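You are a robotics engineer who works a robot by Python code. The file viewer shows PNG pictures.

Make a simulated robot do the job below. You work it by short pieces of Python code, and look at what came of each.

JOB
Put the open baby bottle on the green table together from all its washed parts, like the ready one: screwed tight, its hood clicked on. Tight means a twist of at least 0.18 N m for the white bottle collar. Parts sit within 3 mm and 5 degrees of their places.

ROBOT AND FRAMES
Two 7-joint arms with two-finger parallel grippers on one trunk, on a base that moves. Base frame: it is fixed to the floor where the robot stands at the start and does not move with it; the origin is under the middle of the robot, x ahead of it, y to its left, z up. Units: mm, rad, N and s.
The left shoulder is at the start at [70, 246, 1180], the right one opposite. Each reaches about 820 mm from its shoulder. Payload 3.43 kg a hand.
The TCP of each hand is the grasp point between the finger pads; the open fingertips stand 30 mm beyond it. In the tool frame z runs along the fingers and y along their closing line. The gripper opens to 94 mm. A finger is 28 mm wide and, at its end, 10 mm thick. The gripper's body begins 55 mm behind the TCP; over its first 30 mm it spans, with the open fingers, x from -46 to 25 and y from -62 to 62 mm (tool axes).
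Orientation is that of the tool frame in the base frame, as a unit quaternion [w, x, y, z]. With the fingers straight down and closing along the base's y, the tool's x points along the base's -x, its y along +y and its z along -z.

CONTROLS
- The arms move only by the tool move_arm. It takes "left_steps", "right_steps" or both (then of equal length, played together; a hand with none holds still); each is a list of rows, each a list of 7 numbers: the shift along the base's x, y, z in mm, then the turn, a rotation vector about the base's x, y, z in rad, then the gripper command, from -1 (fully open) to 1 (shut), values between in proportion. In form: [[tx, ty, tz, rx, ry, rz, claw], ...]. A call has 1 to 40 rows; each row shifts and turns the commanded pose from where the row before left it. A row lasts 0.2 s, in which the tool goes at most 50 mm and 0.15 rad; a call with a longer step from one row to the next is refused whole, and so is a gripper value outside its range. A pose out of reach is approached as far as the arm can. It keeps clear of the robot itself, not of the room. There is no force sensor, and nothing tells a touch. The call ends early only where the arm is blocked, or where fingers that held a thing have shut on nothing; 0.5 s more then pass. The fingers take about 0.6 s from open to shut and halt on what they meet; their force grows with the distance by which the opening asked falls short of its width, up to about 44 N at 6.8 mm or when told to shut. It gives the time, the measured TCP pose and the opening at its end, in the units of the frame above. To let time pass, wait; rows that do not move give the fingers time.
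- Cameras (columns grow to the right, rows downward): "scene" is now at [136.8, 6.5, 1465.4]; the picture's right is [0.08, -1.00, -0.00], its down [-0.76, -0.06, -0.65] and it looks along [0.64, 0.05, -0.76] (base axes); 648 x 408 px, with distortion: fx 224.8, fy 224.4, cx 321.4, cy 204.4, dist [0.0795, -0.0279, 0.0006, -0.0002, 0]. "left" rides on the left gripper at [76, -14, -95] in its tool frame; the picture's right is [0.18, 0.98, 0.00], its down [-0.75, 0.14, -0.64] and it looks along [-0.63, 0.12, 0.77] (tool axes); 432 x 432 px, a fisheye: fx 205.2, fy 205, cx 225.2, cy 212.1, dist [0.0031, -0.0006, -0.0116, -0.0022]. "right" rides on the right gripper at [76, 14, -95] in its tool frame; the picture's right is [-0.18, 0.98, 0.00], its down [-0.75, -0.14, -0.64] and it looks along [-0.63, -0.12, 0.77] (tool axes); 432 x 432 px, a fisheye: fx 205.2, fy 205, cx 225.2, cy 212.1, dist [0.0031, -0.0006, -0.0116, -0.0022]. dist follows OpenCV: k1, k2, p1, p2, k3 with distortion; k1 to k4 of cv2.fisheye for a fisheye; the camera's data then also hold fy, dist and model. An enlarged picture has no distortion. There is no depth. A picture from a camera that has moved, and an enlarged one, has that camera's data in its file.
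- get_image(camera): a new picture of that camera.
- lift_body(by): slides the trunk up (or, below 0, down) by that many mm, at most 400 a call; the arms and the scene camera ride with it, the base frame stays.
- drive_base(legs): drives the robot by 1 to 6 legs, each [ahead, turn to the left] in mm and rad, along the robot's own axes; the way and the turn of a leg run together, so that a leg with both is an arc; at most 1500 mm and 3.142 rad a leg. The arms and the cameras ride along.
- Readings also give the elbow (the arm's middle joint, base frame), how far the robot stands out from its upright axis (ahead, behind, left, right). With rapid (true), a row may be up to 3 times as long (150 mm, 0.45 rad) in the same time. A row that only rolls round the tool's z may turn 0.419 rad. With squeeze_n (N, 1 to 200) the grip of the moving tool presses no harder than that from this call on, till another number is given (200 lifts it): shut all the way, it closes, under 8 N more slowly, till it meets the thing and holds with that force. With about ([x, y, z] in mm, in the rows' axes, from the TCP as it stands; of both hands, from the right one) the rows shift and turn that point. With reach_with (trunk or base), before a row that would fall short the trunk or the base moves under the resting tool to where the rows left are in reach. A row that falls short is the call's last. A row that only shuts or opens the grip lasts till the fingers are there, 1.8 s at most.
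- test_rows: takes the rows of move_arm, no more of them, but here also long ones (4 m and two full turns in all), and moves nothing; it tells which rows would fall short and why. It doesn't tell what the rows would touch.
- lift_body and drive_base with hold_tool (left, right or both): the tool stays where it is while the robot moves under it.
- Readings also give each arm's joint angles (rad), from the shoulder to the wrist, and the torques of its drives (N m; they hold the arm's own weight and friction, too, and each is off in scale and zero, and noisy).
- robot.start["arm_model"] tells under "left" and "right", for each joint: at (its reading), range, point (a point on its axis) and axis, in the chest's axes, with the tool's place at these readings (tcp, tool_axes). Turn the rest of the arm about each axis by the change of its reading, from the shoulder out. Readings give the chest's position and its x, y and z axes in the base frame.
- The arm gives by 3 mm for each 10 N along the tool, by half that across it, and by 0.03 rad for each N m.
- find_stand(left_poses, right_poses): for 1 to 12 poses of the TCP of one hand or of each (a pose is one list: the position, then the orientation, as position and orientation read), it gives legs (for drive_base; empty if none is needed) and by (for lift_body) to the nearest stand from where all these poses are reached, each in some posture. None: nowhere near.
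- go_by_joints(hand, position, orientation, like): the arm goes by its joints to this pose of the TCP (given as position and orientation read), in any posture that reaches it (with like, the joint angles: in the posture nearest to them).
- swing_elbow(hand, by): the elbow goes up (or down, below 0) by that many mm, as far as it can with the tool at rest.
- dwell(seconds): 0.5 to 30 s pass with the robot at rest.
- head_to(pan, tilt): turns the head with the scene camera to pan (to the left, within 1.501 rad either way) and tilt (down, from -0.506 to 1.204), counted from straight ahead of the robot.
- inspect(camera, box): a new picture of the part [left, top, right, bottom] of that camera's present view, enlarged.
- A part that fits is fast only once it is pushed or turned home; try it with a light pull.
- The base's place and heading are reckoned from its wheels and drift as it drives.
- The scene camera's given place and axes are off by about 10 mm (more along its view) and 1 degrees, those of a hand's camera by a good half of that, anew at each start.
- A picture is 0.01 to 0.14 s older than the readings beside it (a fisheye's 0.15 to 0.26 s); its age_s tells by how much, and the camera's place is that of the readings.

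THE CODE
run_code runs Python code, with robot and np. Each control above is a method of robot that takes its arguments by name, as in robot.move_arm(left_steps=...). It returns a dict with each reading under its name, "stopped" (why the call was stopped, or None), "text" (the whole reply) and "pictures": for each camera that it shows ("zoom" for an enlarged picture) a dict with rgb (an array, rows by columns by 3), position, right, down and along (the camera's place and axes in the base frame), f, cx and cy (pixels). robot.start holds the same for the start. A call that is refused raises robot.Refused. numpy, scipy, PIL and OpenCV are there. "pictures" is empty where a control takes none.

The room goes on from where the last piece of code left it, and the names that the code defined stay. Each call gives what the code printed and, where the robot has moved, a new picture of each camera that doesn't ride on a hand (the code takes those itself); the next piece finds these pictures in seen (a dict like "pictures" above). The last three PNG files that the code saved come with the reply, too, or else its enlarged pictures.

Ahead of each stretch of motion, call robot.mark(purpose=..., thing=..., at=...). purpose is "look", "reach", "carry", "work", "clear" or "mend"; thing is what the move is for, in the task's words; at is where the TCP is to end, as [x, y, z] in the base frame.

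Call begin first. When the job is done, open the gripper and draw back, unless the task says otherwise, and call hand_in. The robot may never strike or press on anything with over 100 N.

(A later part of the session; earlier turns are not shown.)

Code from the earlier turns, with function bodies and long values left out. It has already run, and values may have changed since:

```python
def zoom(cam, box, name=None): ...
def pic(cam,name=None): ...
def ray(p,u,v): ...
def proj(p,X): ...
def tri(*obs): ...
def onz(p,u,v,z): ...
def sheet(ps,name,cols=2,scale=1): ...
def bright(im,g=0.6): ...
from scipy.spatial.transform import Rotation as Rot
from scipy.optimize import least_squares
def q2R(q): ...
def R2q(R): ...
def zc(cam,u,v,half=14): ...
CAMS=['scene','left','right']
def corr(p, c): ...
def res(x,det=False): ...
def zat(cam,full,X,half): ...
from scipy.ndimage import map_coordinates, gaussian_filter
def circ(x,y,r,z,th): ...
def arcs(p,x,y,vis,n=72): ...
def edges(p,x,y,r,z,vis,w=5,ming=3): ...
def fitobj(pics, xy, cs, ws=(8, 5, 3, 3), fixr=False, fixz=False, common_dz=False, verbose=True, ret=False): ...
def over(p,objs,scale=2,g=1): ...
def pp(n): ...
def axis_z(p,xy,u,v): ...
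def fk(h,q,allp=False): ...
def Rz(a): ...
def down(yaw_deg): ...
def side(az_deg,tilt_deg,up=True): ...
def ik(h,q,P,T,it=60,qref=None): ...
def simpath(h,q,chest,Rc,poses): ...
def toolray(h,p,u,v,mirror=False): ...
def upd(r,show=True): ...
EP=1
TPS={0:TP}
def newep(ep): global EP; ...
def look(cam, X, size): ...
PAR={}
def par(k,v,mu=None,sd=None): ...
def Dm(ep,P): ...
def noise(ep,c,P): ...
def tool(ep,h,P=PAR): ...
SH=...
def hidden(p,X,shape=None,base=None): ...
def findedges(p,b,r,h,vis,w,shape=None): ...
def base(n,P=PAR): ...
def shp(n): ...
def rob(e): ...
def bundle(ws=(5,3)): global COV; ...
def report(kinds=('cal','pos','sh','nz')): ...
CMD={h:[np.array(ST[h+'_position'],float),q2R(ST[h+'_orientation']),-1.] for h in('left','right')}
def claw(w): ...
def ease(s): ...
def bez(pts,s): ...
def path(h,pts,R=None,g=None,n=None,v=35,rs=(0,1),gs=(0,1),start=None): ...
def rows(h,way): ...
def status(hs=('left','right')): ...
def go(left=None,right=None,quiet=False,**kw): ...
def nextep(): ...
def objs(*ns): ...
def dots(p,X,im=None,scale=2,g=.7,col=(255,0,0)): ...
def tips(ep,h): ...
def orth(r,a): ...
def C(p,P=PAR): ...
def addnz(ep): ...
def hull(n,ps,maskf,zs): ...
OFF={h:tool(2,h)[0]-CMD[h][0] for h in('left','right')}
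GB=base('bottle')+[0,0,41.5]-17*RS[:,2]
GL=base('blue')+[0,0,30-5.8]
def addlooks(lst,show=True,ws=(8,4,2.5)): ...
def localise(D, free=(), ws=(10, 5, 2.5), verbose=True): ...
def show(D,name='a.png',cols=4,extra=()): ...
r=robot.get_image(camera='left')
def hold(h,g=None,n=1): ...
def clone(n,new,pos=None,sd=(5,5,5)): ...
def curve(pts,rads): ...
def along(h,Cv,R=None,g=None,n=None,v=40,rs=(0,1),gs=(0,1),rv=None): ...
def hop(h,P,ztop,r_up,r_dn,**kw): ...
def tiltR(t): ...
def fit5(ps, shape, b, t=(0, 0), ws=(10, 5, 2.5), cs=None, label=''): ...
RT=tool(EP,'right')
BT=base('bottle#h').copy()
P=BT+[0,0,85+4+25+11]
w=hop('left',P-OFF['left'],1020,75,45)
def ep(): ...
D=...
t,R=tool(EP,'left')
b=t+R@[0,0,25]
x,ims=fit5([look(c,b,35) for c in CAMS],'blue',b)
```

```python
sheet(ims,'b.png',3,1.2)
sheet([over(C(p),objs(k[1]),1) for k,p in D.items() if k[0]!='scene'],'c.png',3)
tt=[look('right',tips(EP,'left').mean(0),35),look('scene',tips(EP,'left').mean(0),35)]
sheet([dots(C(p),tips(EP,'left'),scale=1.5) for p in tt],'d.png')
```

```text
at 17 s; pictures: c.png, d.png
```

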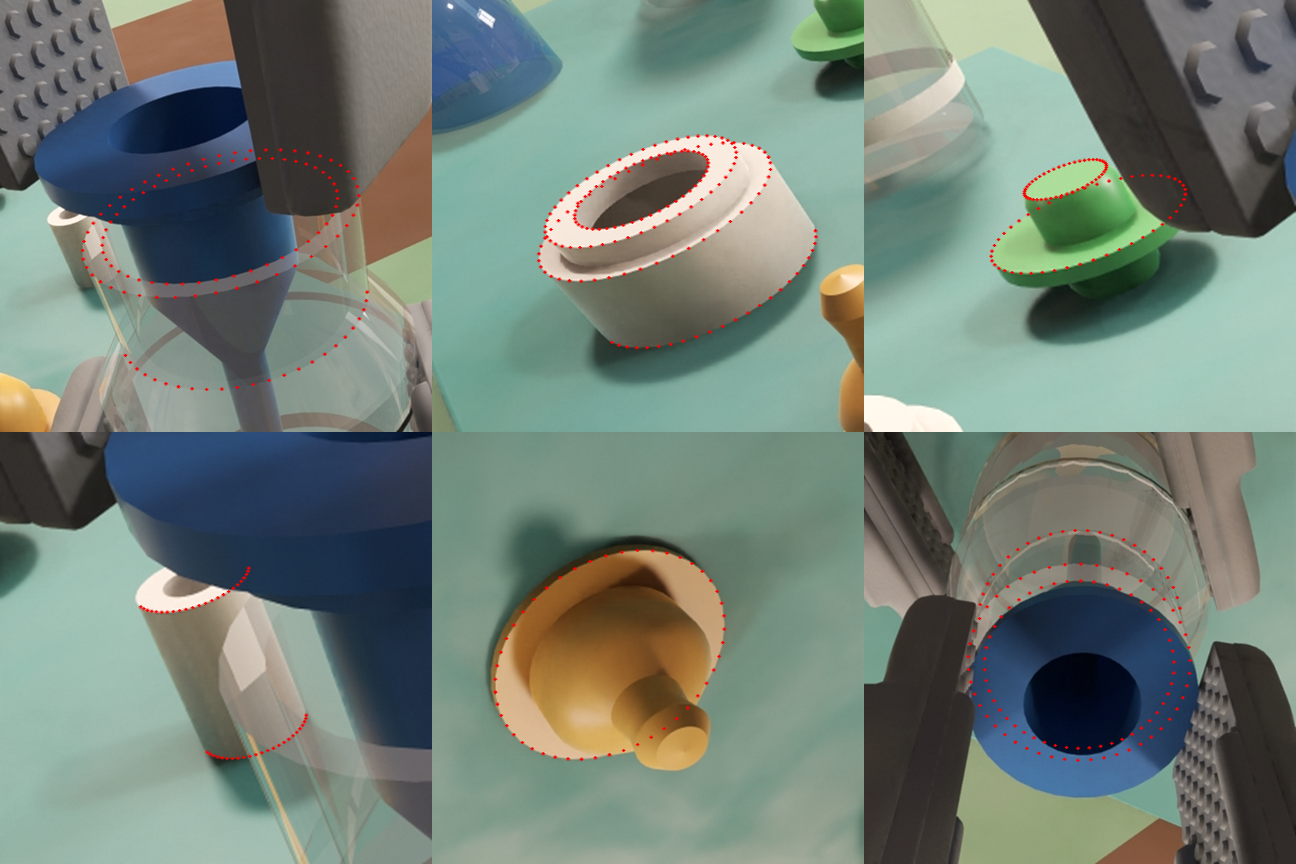

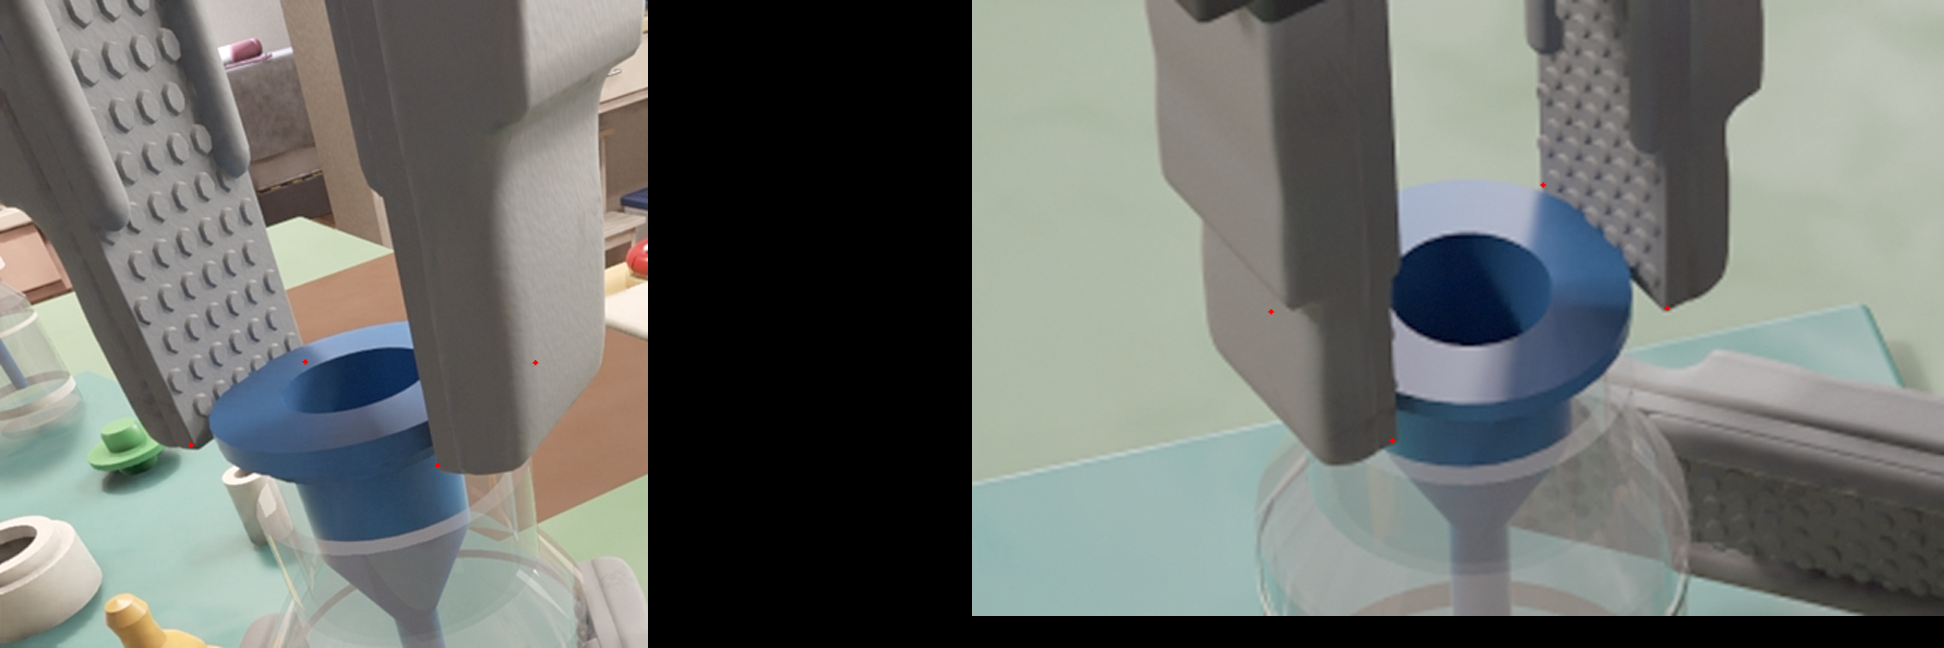

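```python
def rel(h,*ds,**kw): return path(h,[CMD[h][0]+np.array(d,float) for d in ds],**kw)
w=rel('left',[1.6,.15,-1],[1.6,.15,-4],[1.6,.15,-10.0],n=4)
go(left=w+[w[-1]])
REF=[('right','bottle#h',80,30),('right','collar',12,38),('right','green',10,32),('left','teat',10,32),('left','bottle#h',85,38),('scene','collar',12,38),('scene','teat',10,32),('scene','bottle#h',85,38)]
ep();D=addlooks(REF);localise(D,ws=(8,4,2))
t,R=tool(EP,'left');b=t+R@[-.6,0,26.3]
x,ims=fit5([look(c,b,35) for c in CAMS],'blue',b);print('to bottle',x[:3]-BT,'in tool',R.T@(x[:3]-t))
sheet(ims,'a.png',2,1.5)
```

```text
t 18.4 chest [83.3, -12.7, 1079.9]
left [680.3, -155.2, 923.9] err [-1.  -0.3  0. ] [-0.002 -0.002 -0.001] w 38.3 
   q [2.206, -0.178, 0.316, 1.061, 0.216, -1.351, 1.468] tq [16.18, 3.99, -0.17, -6.68, -0.22, 0.03, 0.04]
   right bottle#h 68 0.26;   right collar 227 0.25;   right green 58 0.23;   left teat 59 0.49;   left bottle#h 38 0.65;   scene collar 229 0.28;   scene teat 59 0.5;   scene bottle#h 53 0.59;
left true [ 681.15 -155.68  924.63] true-cmd [-0.12 -0.78  0.77] [ 0.0045  0.0159 -0.0002]
right true [ 668.45 -167.01  852.7 ] true-cmd [ 0.57  0.62 -1.72] [ 0.0017 -0.004  -0.0022]
blue at [ 680.24 -155.67  898.71] tilt deg [ 2.44 -1.63] med 0.87 n [26, 83, 38]
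to bottle [ 1.2754 -1.2122 88.9473] in tool [ 0.4981  0.0735 25.935 ]
at 18 s; pictures: scene, a.png
```

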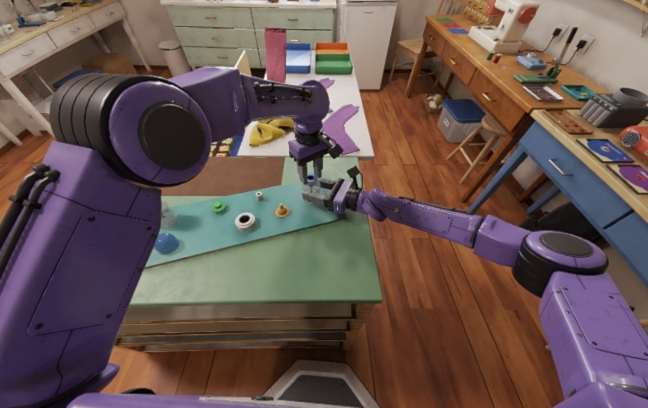

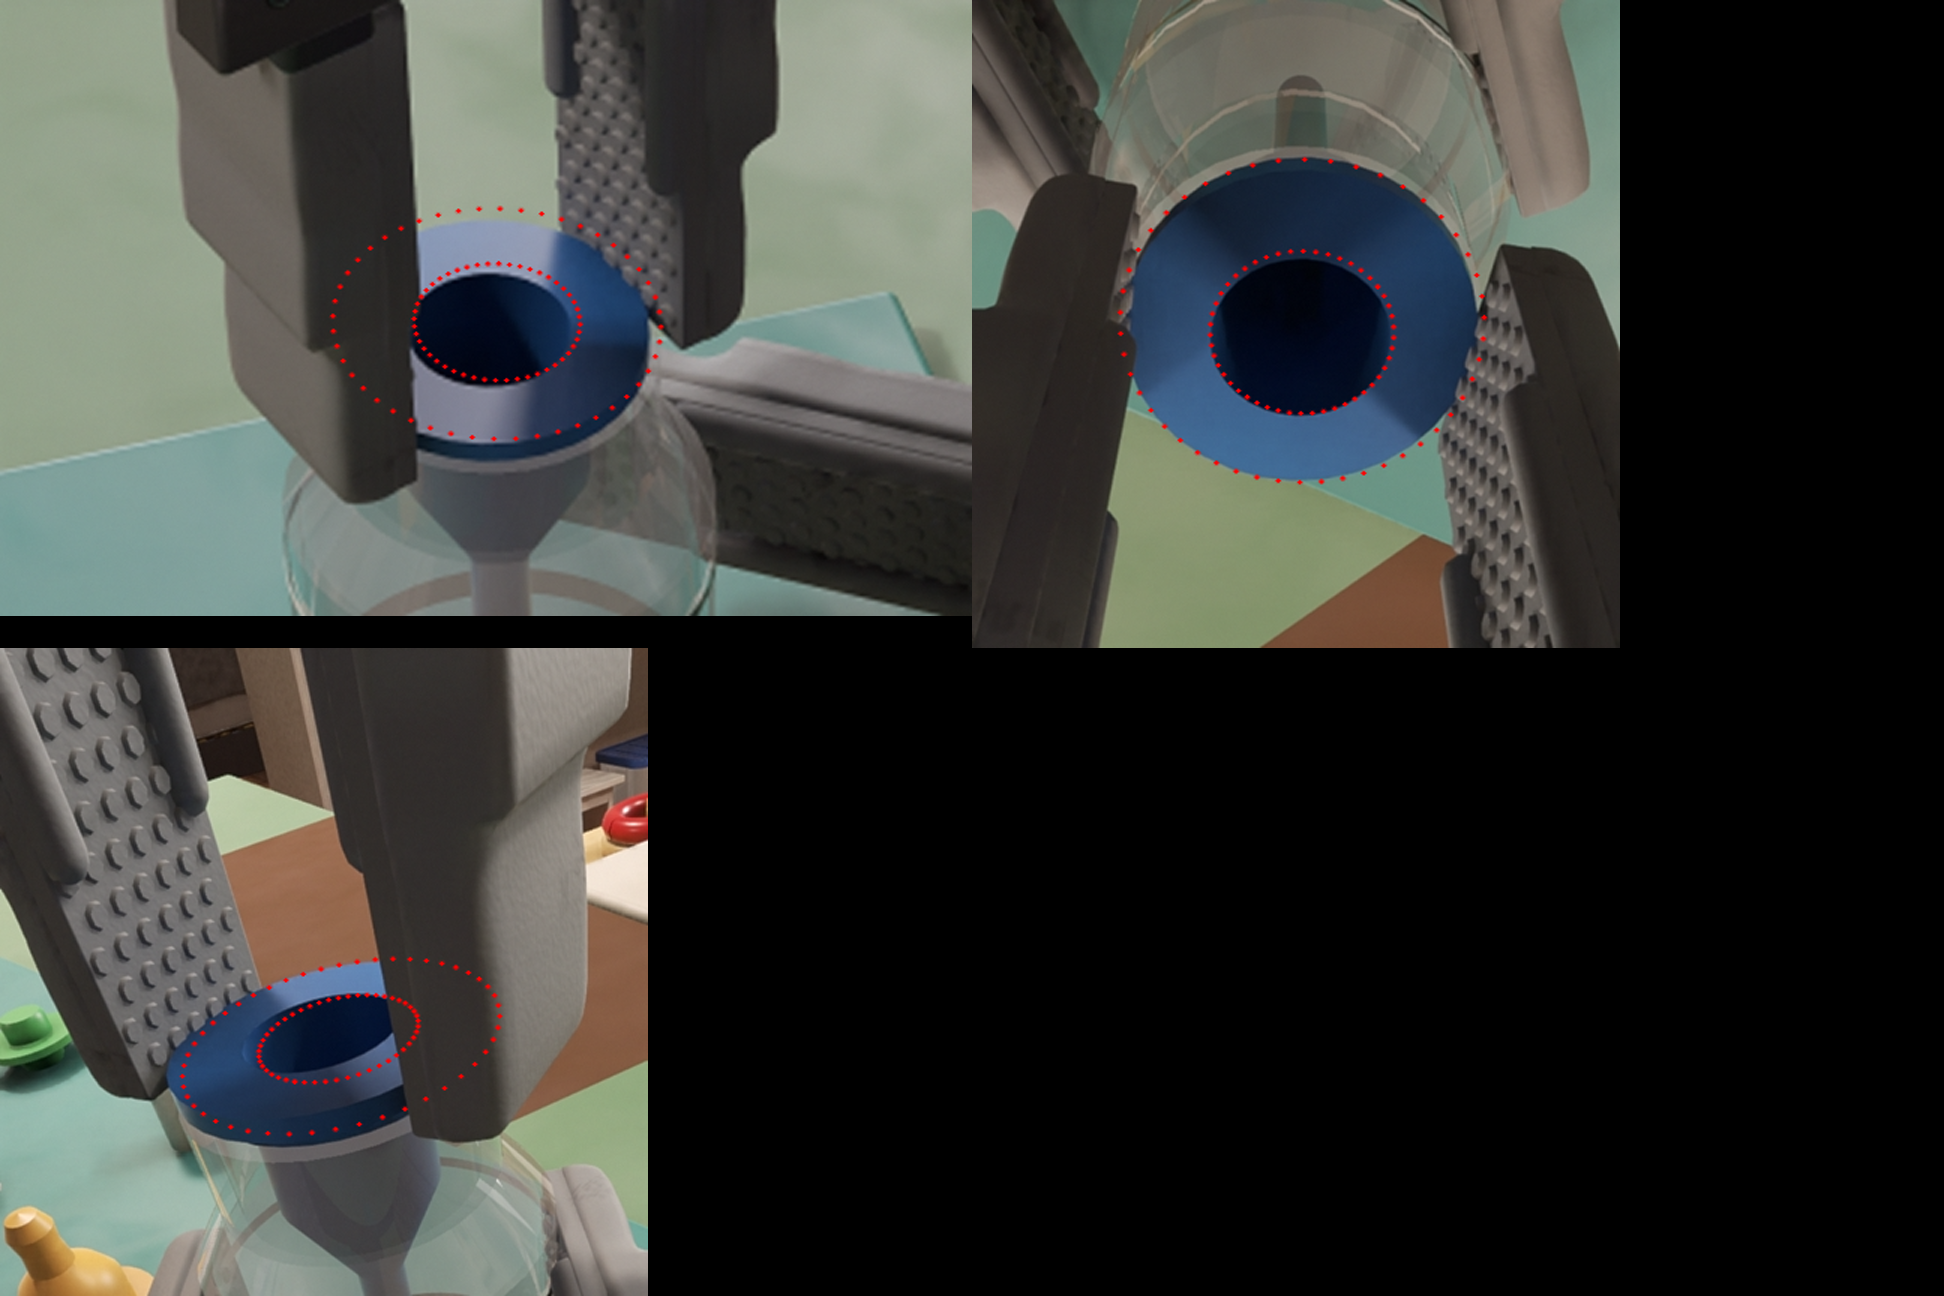

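```python
b=BT+[0,0,89]
x,ims=fit5([look(c,b,30) for c in('scene','right')],'blue',b,ws=(8,4,2));print('to bottle',x[:3]-BT)
sheet(ims,'a.png',2,1.5)
```

```text
blue at [ 678.09 -153.89  899.72] tilt deg [0.08 1.06] med 0.52 n [85, 56]
to bottle [-0.8814  0.5627 89.9546]
at 18 s; pictures: a.png
```

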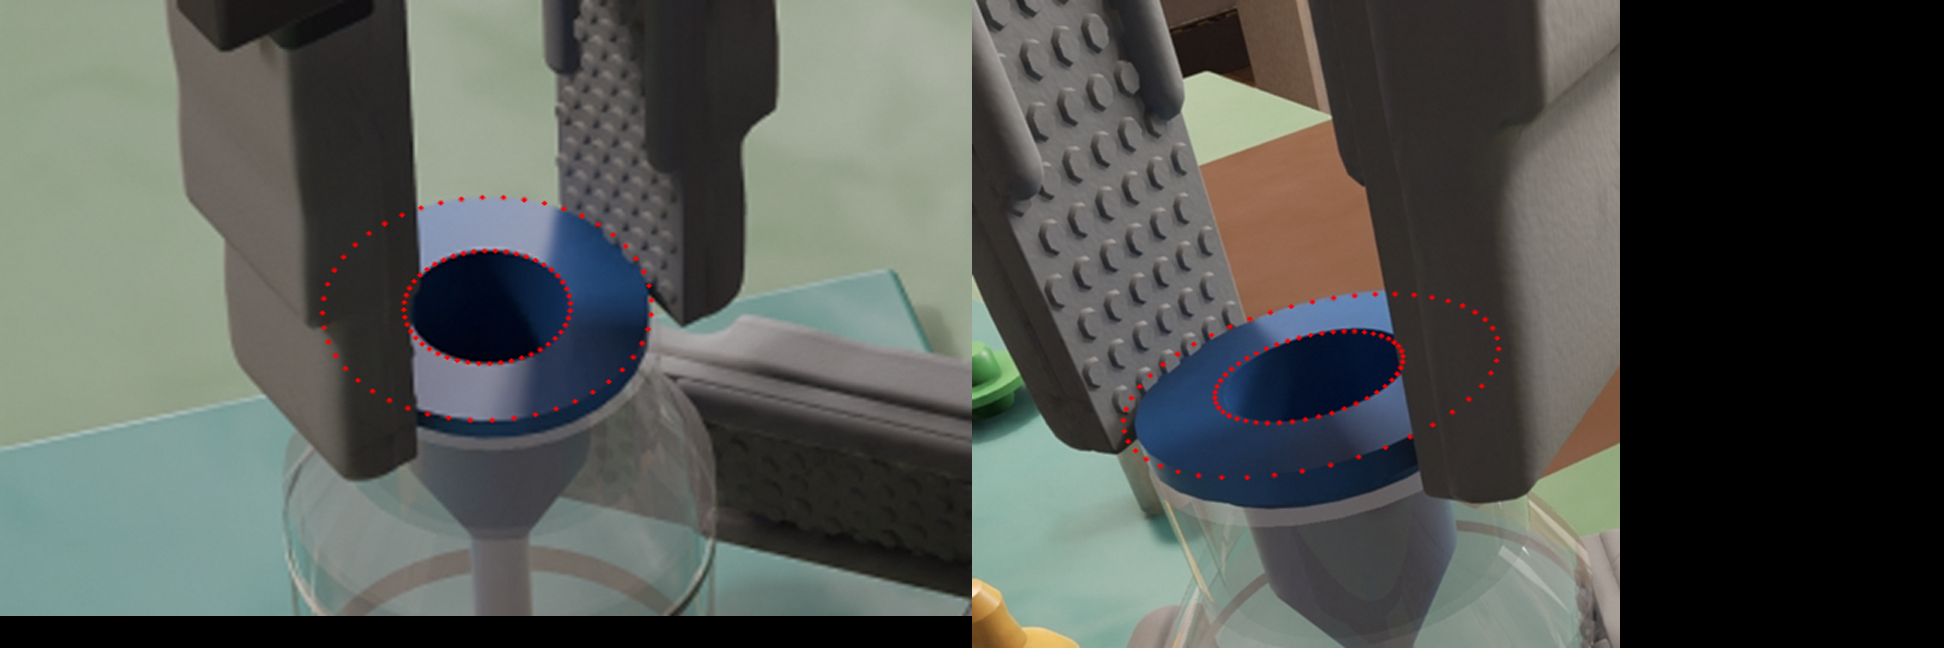

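```python
robot.mark(purpose='clear',thing='blue vent tube',at=(CMD['left'][0]).tolist())
go(left=hold('left',claw(52)),quiet=True)
GL=base('green')+[0,0,12+1.3+30]
robot.mark(purpose='reach',thing='green vent insert',at=GL.tolist())
w=hop('left',GL-OFF['left'],950,18,70,g=claw(38),gs=(.35,.6))
go(left=w+[w[-1]])
ep();D=addlooks([('right','collar',12,38),('right','green',10,32),('right','hood',10,38),('right','bottle#h',80,30),('left','green',12,35),('left','collar',12,38),('left','peg',13,25),('scene','collar',12,38),('scene','teat',10,32),('scene','peg',13,25)]);localise(D)
t,R=tool(EP,'left');print('green in tool',R.T@(base('green')+[0,0,12]-t))
b=BT+[0,0,88.5]
x,ims=fit5([look(c,b,30) for c in('scene','right')],'blue',b,ws=(8,4,2));print('to bottle',x[:3]-BT)
show({k:v for k,v in D.items() if k[0]!='scene'});sheet(ims,'b.png',2,1.5)
```

```text
t 22.2 chest [83.5, -12.5, 1080.2]
left [709.0, 124.4, 853.7] err [0.5 1.  1.5] [ 0.004  0.001 -0.003] w 37.1 
   q [2.365, 0.347, 0.045, 1.569, -0.14, -0.951, 0.998] tq [14.88, -2.27, 1.87, -5.33, -0.15, 0.15, -0.01]
   right collar 224 0.21;   right green 29 0.26;   right hood 36 0.36;   right bottle#h 68 0.42;   left green 102 0.26;   left collar 186 0.23;   left peg 68 0.25;   scene collar 238 0.25;   scene teat 57 0.2;   scene peg 71 0.23;
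left true [708.92 124.22 855.53] true-cmd [0.45 0.79 3.36] [ 0.0044  0.0023 -0.0043]
right true [ 668.49 -166.85  852.59] true-cmd [ 0.62  0.79 -1.84] [ 0.0025 -0.0031 -0.0016]
green in tool [ 1.1219  0.0454 33.766 ]
blue at [ 679.53 -154.18  897.7 ] tilt deg [0.01 0.05] med 0.54 n [143, 141]
to bottle [ 0.5567  0.2807 87.9387]
at 22 s; pictures: scene, a.png, b.png
```

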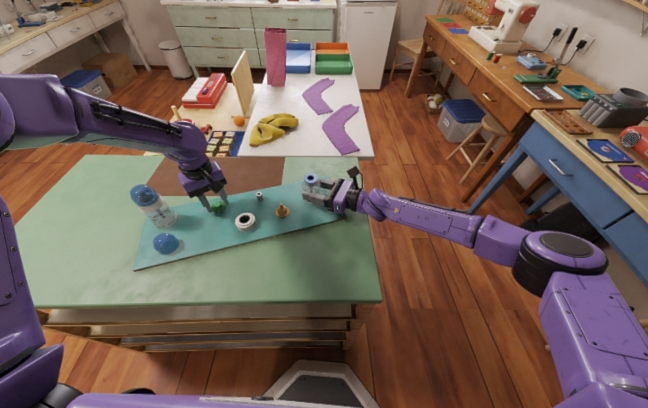

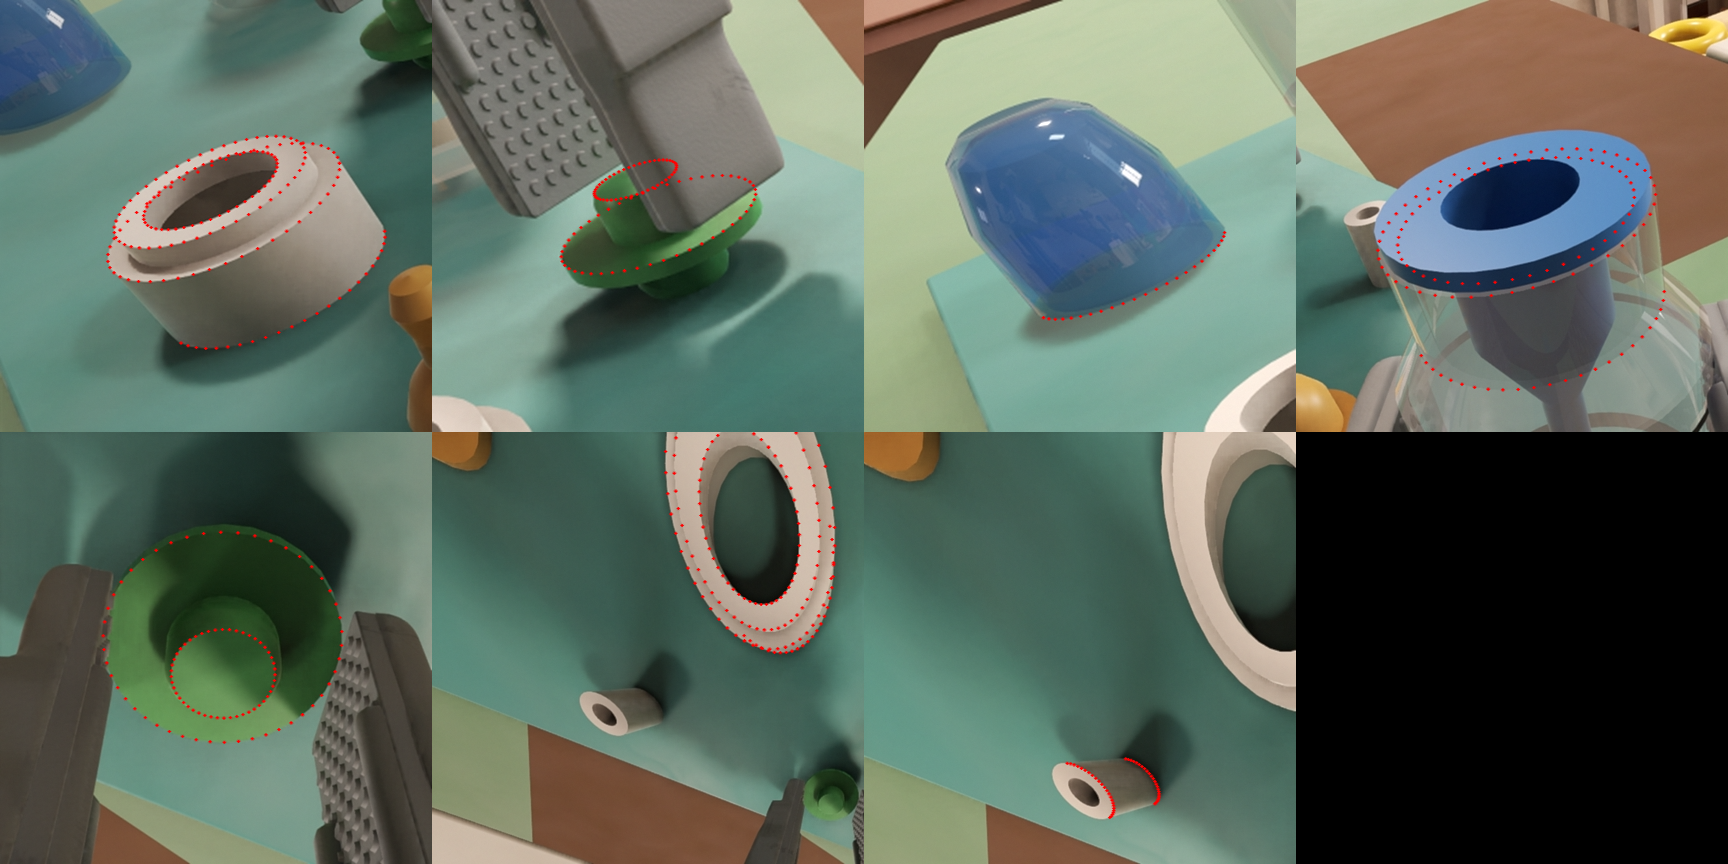

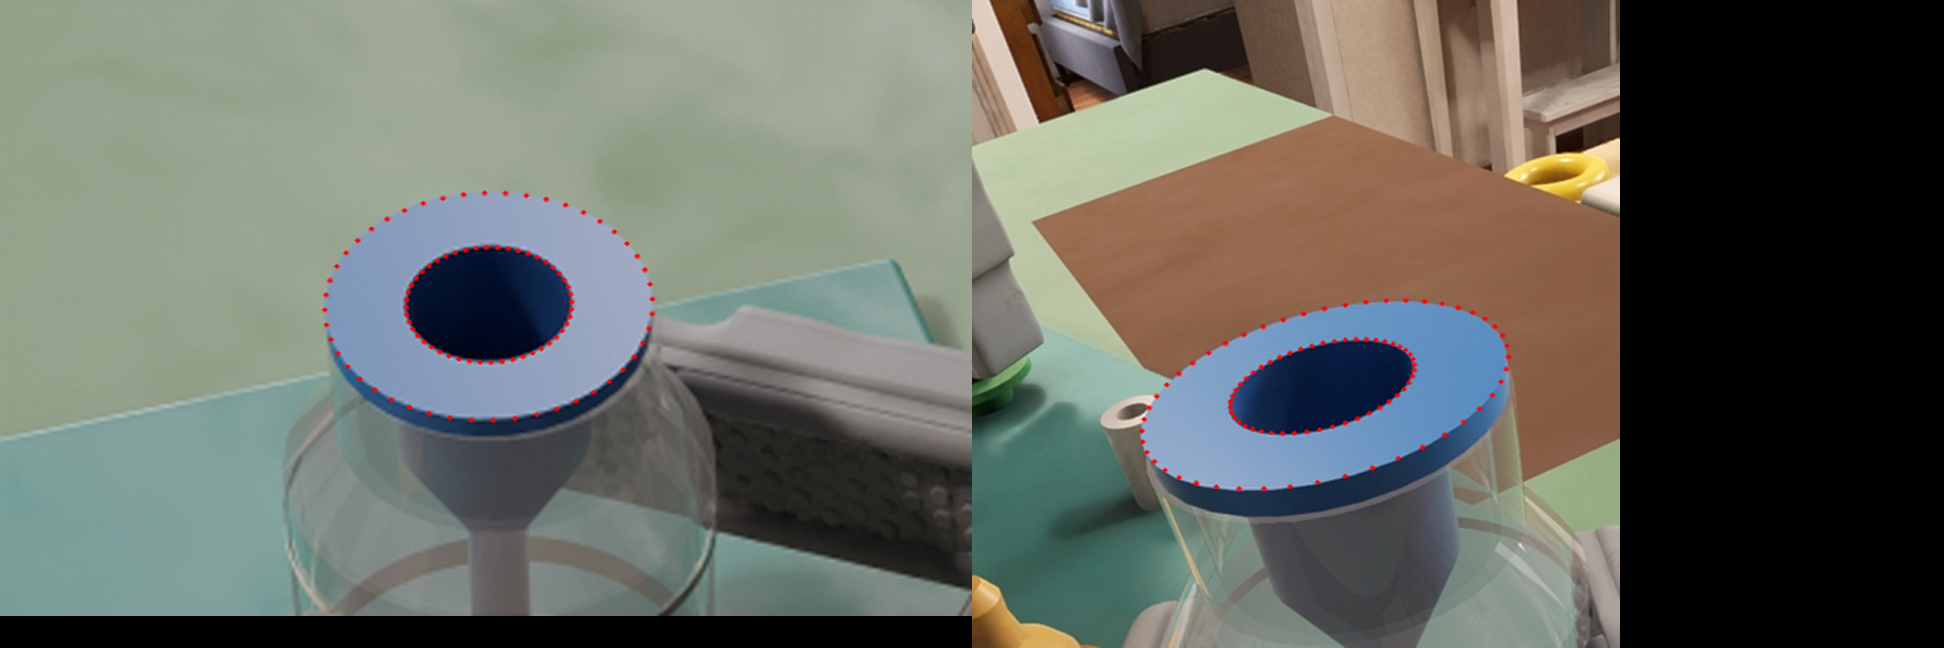

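```python
clone('blue','blue#b',x[:3],(1,1,.3))
w=rel('left',[-.9,-.3,-1.8],n=2,g=claw(27))
go(left=w+[[w[-1][0],w[-1][1],1.]],squeeze_n=14)
ep();clone('green','green#g')
D=addlooks([('right','collar',12,38),('right','green#g',10,32),('right','hood',10,38),('right','blue#b',0,30),('left','green#g',12,35),('left','collar',12,38),('left','peg',13,25)]);localise(D,free=['green#g'])
t,R=tool(EP,'left')
x,ims=fit5([D['left','green#g']],'green',base('green#g'),ws=(6,3,2));GIN=R.T@(x[:3]-t);print('in tool',GIN)
show(D,extra=ims)
```

```text
t 23.9 chest [83.4, -12.5, 1080.2]
left [708.9, 123.2, 850.3] err [ 1.3  0.1 -0.1] [ 0.004  0.001 -0.003] w 18.2 
   q [2.361, 0.347, 0.045, 1.574, -0.143, -0.941, 0.998] tq [14.46, -2.14, 2.02, -5.66, -0.11, -0.03, 0.02]
   right collar 225 0.24;   right green#g 16 0.28;   right hood 35 0.21;   right blue#b 142 0.24;   left green#g 65 0.23;   left collar 178 0.23;   left peg 67 0.21;
left true [707.49 123.92 851.29] true-cmd [-0.08  0.79  0.93] [ 0.0046  0.0014 -0.0044]
right true [ 668.67 -166.98  852.7 ] true-cmd [ 0.79  0.66 -1.72] [ 0.0021 -0.0037 -0.0011]
green#g [707.76 124.14 809.76]
green at [707.78 124.09 809.72] tilt deg [-0.14  0.02] med 0.18 n [65]
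in tool [-0.3189 -0.1428 41.5705]
at 24 s; pictures: scene, a.png
```

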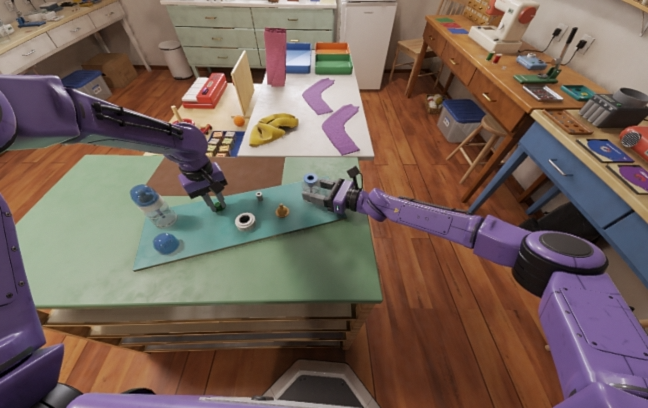

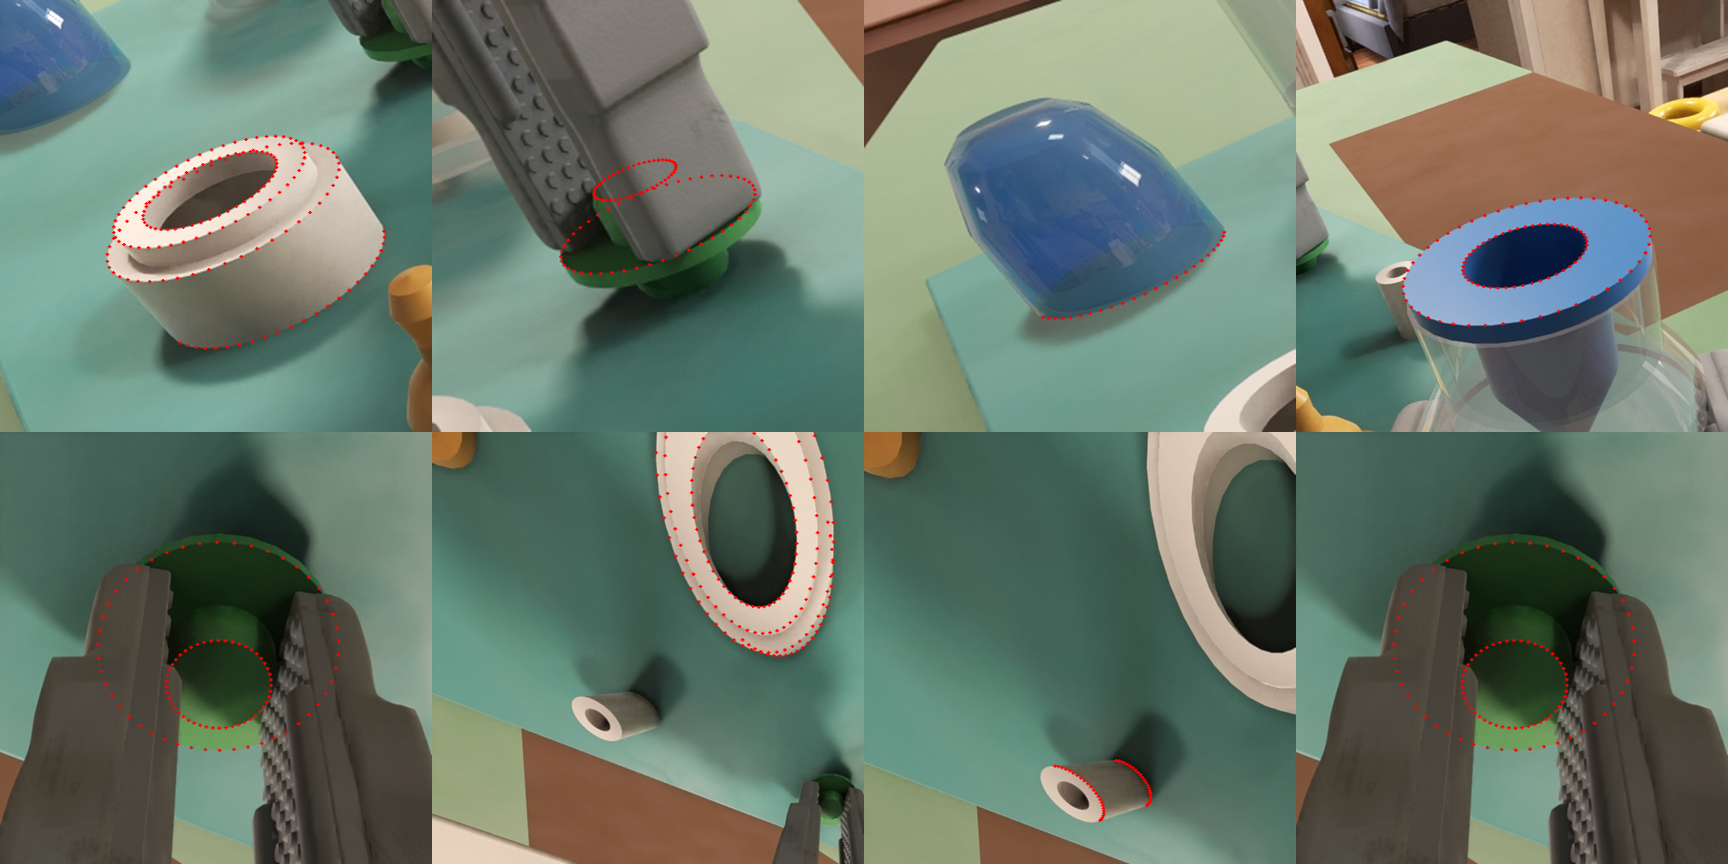

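```python
BB=base('blue#b').copy();OB=np.array([-2.4,.4,1.2])
P=BB+[0,0,41.6+4]
robot.mark(purpose='carry',thing='green vent insert',at=(BB+[0,0,32.6]).tolist())
w=hop('left',P-OB,968,95,20)
go(left=w+[w[-1]]*2)
ep()
REF=[('right','blue#b',0,30),('right','collar',12,38),('right','hood',10,38),('right','peg',13,25),('left','teat',10,32),('scene','collar',12,38),('scene','teat',10,32),('scene','peg',13,25),('scene','blue#b',0,30)]
D=addlooks(REF);localise(D,ws=(6,3,2))
t,R=tool(EP,'left');b=t+R@GIN
GCS=[[8.47,21,'all'],[20.45,12,'all'],[20.45,9,'near']]
PS={c:look(c,b+[0,0,8],33) for c in CAMS}
xl,iml=fit5([PS['left']],'green',b,cs=GCS,ws=(5,3,2));print('in tool',R.T@(xl[:3]-t))
x,ims=fit5([PS['scene'],PS['right']],'green',b,cs=GCS,ws=(8,4,2));print('to tube',x[:3]-BB)
sheet(ims+iml,'a.png',2,1.5)
```

```text
t 27.2 chest [83.4, -12.6, 1080.0]
left [683.8, -154.4, 943.2] err [1.9 0.2 1.1] [ 0.006  0.003 -0.003] w 18.1 
   q [2.217, -0.168, 0.333, 1.026, 0.223, -1.419, 1.492] tq [17.37, 3.62, 0.69, -6.7, -0.08, 0.15, 0.03]
   right blue#b 104 0.24;   right collar 227 0.25;   right hood 36 0.47;   right peg 39 0.25;   left teat 61 0.23;   scene collar 226 0.24;   scene teat 59 0.27;   scene peg 69 0.25;   scene blue#b 69 0.27;
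left true [ 682.22 -154.89  943.14] true-cmd [ 0.3  -0.31  1.03] [ 0.0054  0.0034 -0.0029]
right true [ 668.58 -167.17  852.8 ] true-cmd [ 0.71  0.46 -1.62] [ 0.0018 -0.0037 -0.0019]
green at [ 682.42 -154.63  901.63] tilt deg [0.15 0.21] med 0.2 n [79]
in tool [-0.3313 -0.081  41.5052]
green at [ 680.94 -153.95  901.32] tilt deg [0.32 1.81] med 0.43 n [75, 47]
to tube [1.4176 0.2245 3.6223]
at 27 s; pictures: scene, a.png
```

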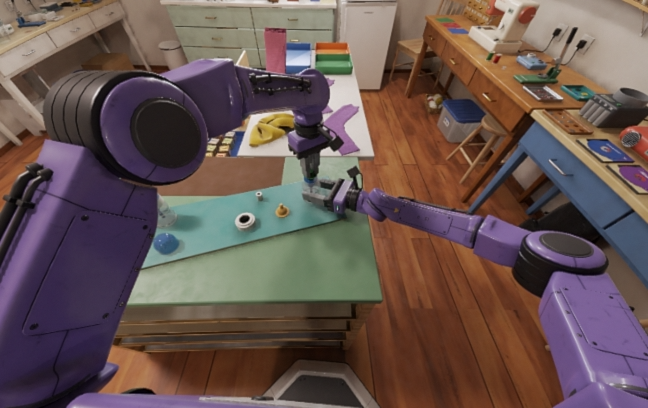

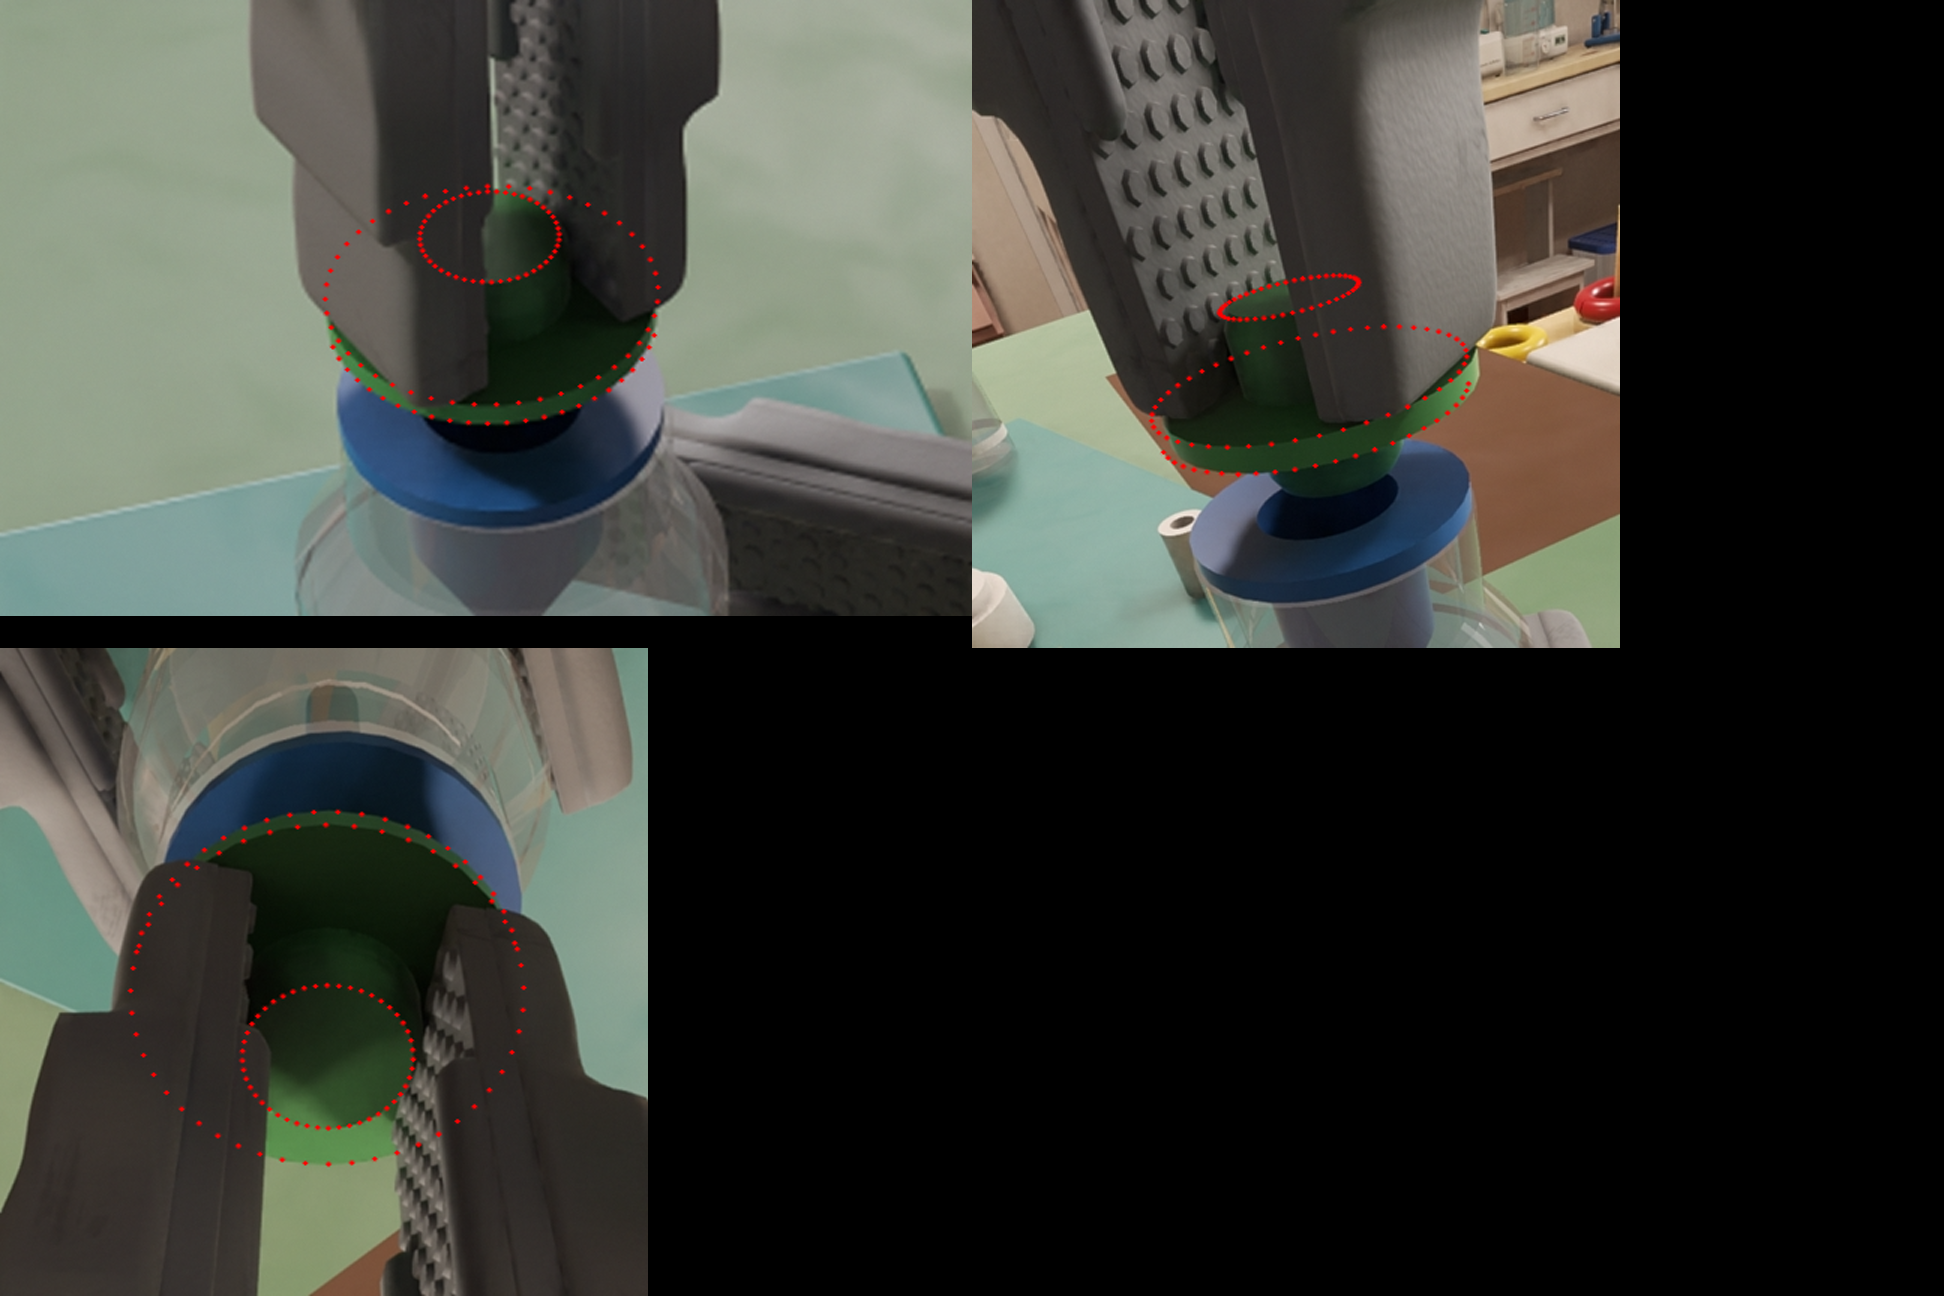

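```python
def score_search(ps,shape,b,cs,rng=(3,3,2),step=.4):
    # coarse search of the place by edge strength across the circles
    b=np.array(b,float);G=np.stack(np.meshgrid(*[np.arange(-r_,r_+1e-6,step) for r_ in rng],indexing='ij'),-1).reshape(-1,3);S=np.zeros(len(G))
    for p in ps:
        q=C(p);im=np.sqrt(p['rgb'].astype(float))*16
        gx=gaussian_filter(im,(1.3,1.3,0),order=(0,1,0));gy=gaussian_filter(im,(1.3,1.3,0),order=(1,0,0))
        for r_,h,vis in cs:
            th=arcs(q,b[0],b[1],vis,120);X=circ(b[0],b[1],r_,b[2]+h,th);ok=~hidden(q,X,shape,b)
            if ok.sum()<2: continue
            X=X[ok];U=proj(q,X);T=proj(q,circ(b[0],b[1],r_,b[2]+h,th[ok]+1e-3))-U;N=np.stack([T[:,1],-T[:,0]],1);N/=np.linalg.norm(N,axis=1)[:,None]
            J=np.stack([proj(q,X+e)-U for e in np.eye(3)],-1);V=U[None]+np.einsum('nij,gj->gni',J,G)
            g=np.sqrt(sum((map_coordinates(gx[...,c],[V[...,1],V[...,0]],order=1)*N[:,0]+map_coordinates(gy[...,c],[V[...,1],V[...,0]],order=1)*N[:,1])**2 for c in range(3)))
            S+=np.log1p(g/3).sum(1)
    return b+G[S.argmax()]
b=score_search([PS['scene'],PS['right']],'green',xl[:3],GCS);print(b)
x,ims=fit5([PS['scene'],PS['right']],'green',b,cs=GCS,ws=(3,2));print('to tube',x[:3]-BB)
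D['left','blue#b']=PS['left'];localise(D,ws=(4,2))
xl,iml=fit5([PS['left']],'green',xl[:3],cs=GCS,ws=(5,3,2));print('left cam: to tube',xl[:3]-BB)
sheet(ims+[over(C(PS['left']),objs('blue#b'),1)],'a.png',2,1.5)
```

```text
[ 681.4222 -154.0279  901.6311]
green at [ 681.11 -153.62  901.69] tilt deg [0.87 0.67] med 0.35 n [82, 41]
to tube [1.5887 0.5541 3.9883]
   right blue#b 105 0.24;   right collar 227 0.24;   right hood 36 0.38;   right peg 39 0.23;   left teat 61 0.22;   scene collar 226 0.25;   scene teat 59 0.27;   scene peg 69 0.25;   scene blue#b 70 0.26;   left blue#b 37 0.33;
left true [ 682.04 -154.09  944.52] true-cmd [0.11 0.48 2.42] [-0.0032  0.0027 -0.0033]
right true [ 668.58 -167.17  852.8 ] true-cmd [ 0.71  0.46 -1.62] [ 0.0018 -0.0037 -0.0019]
green at [ 682.28 -154.19  903.02] tilt deg [-0.35  0.14] med 0.22 n [80]
left cam: to tube [ 2.7505 -0.017   5.3131]
at 27 s; pictures: a.png
```

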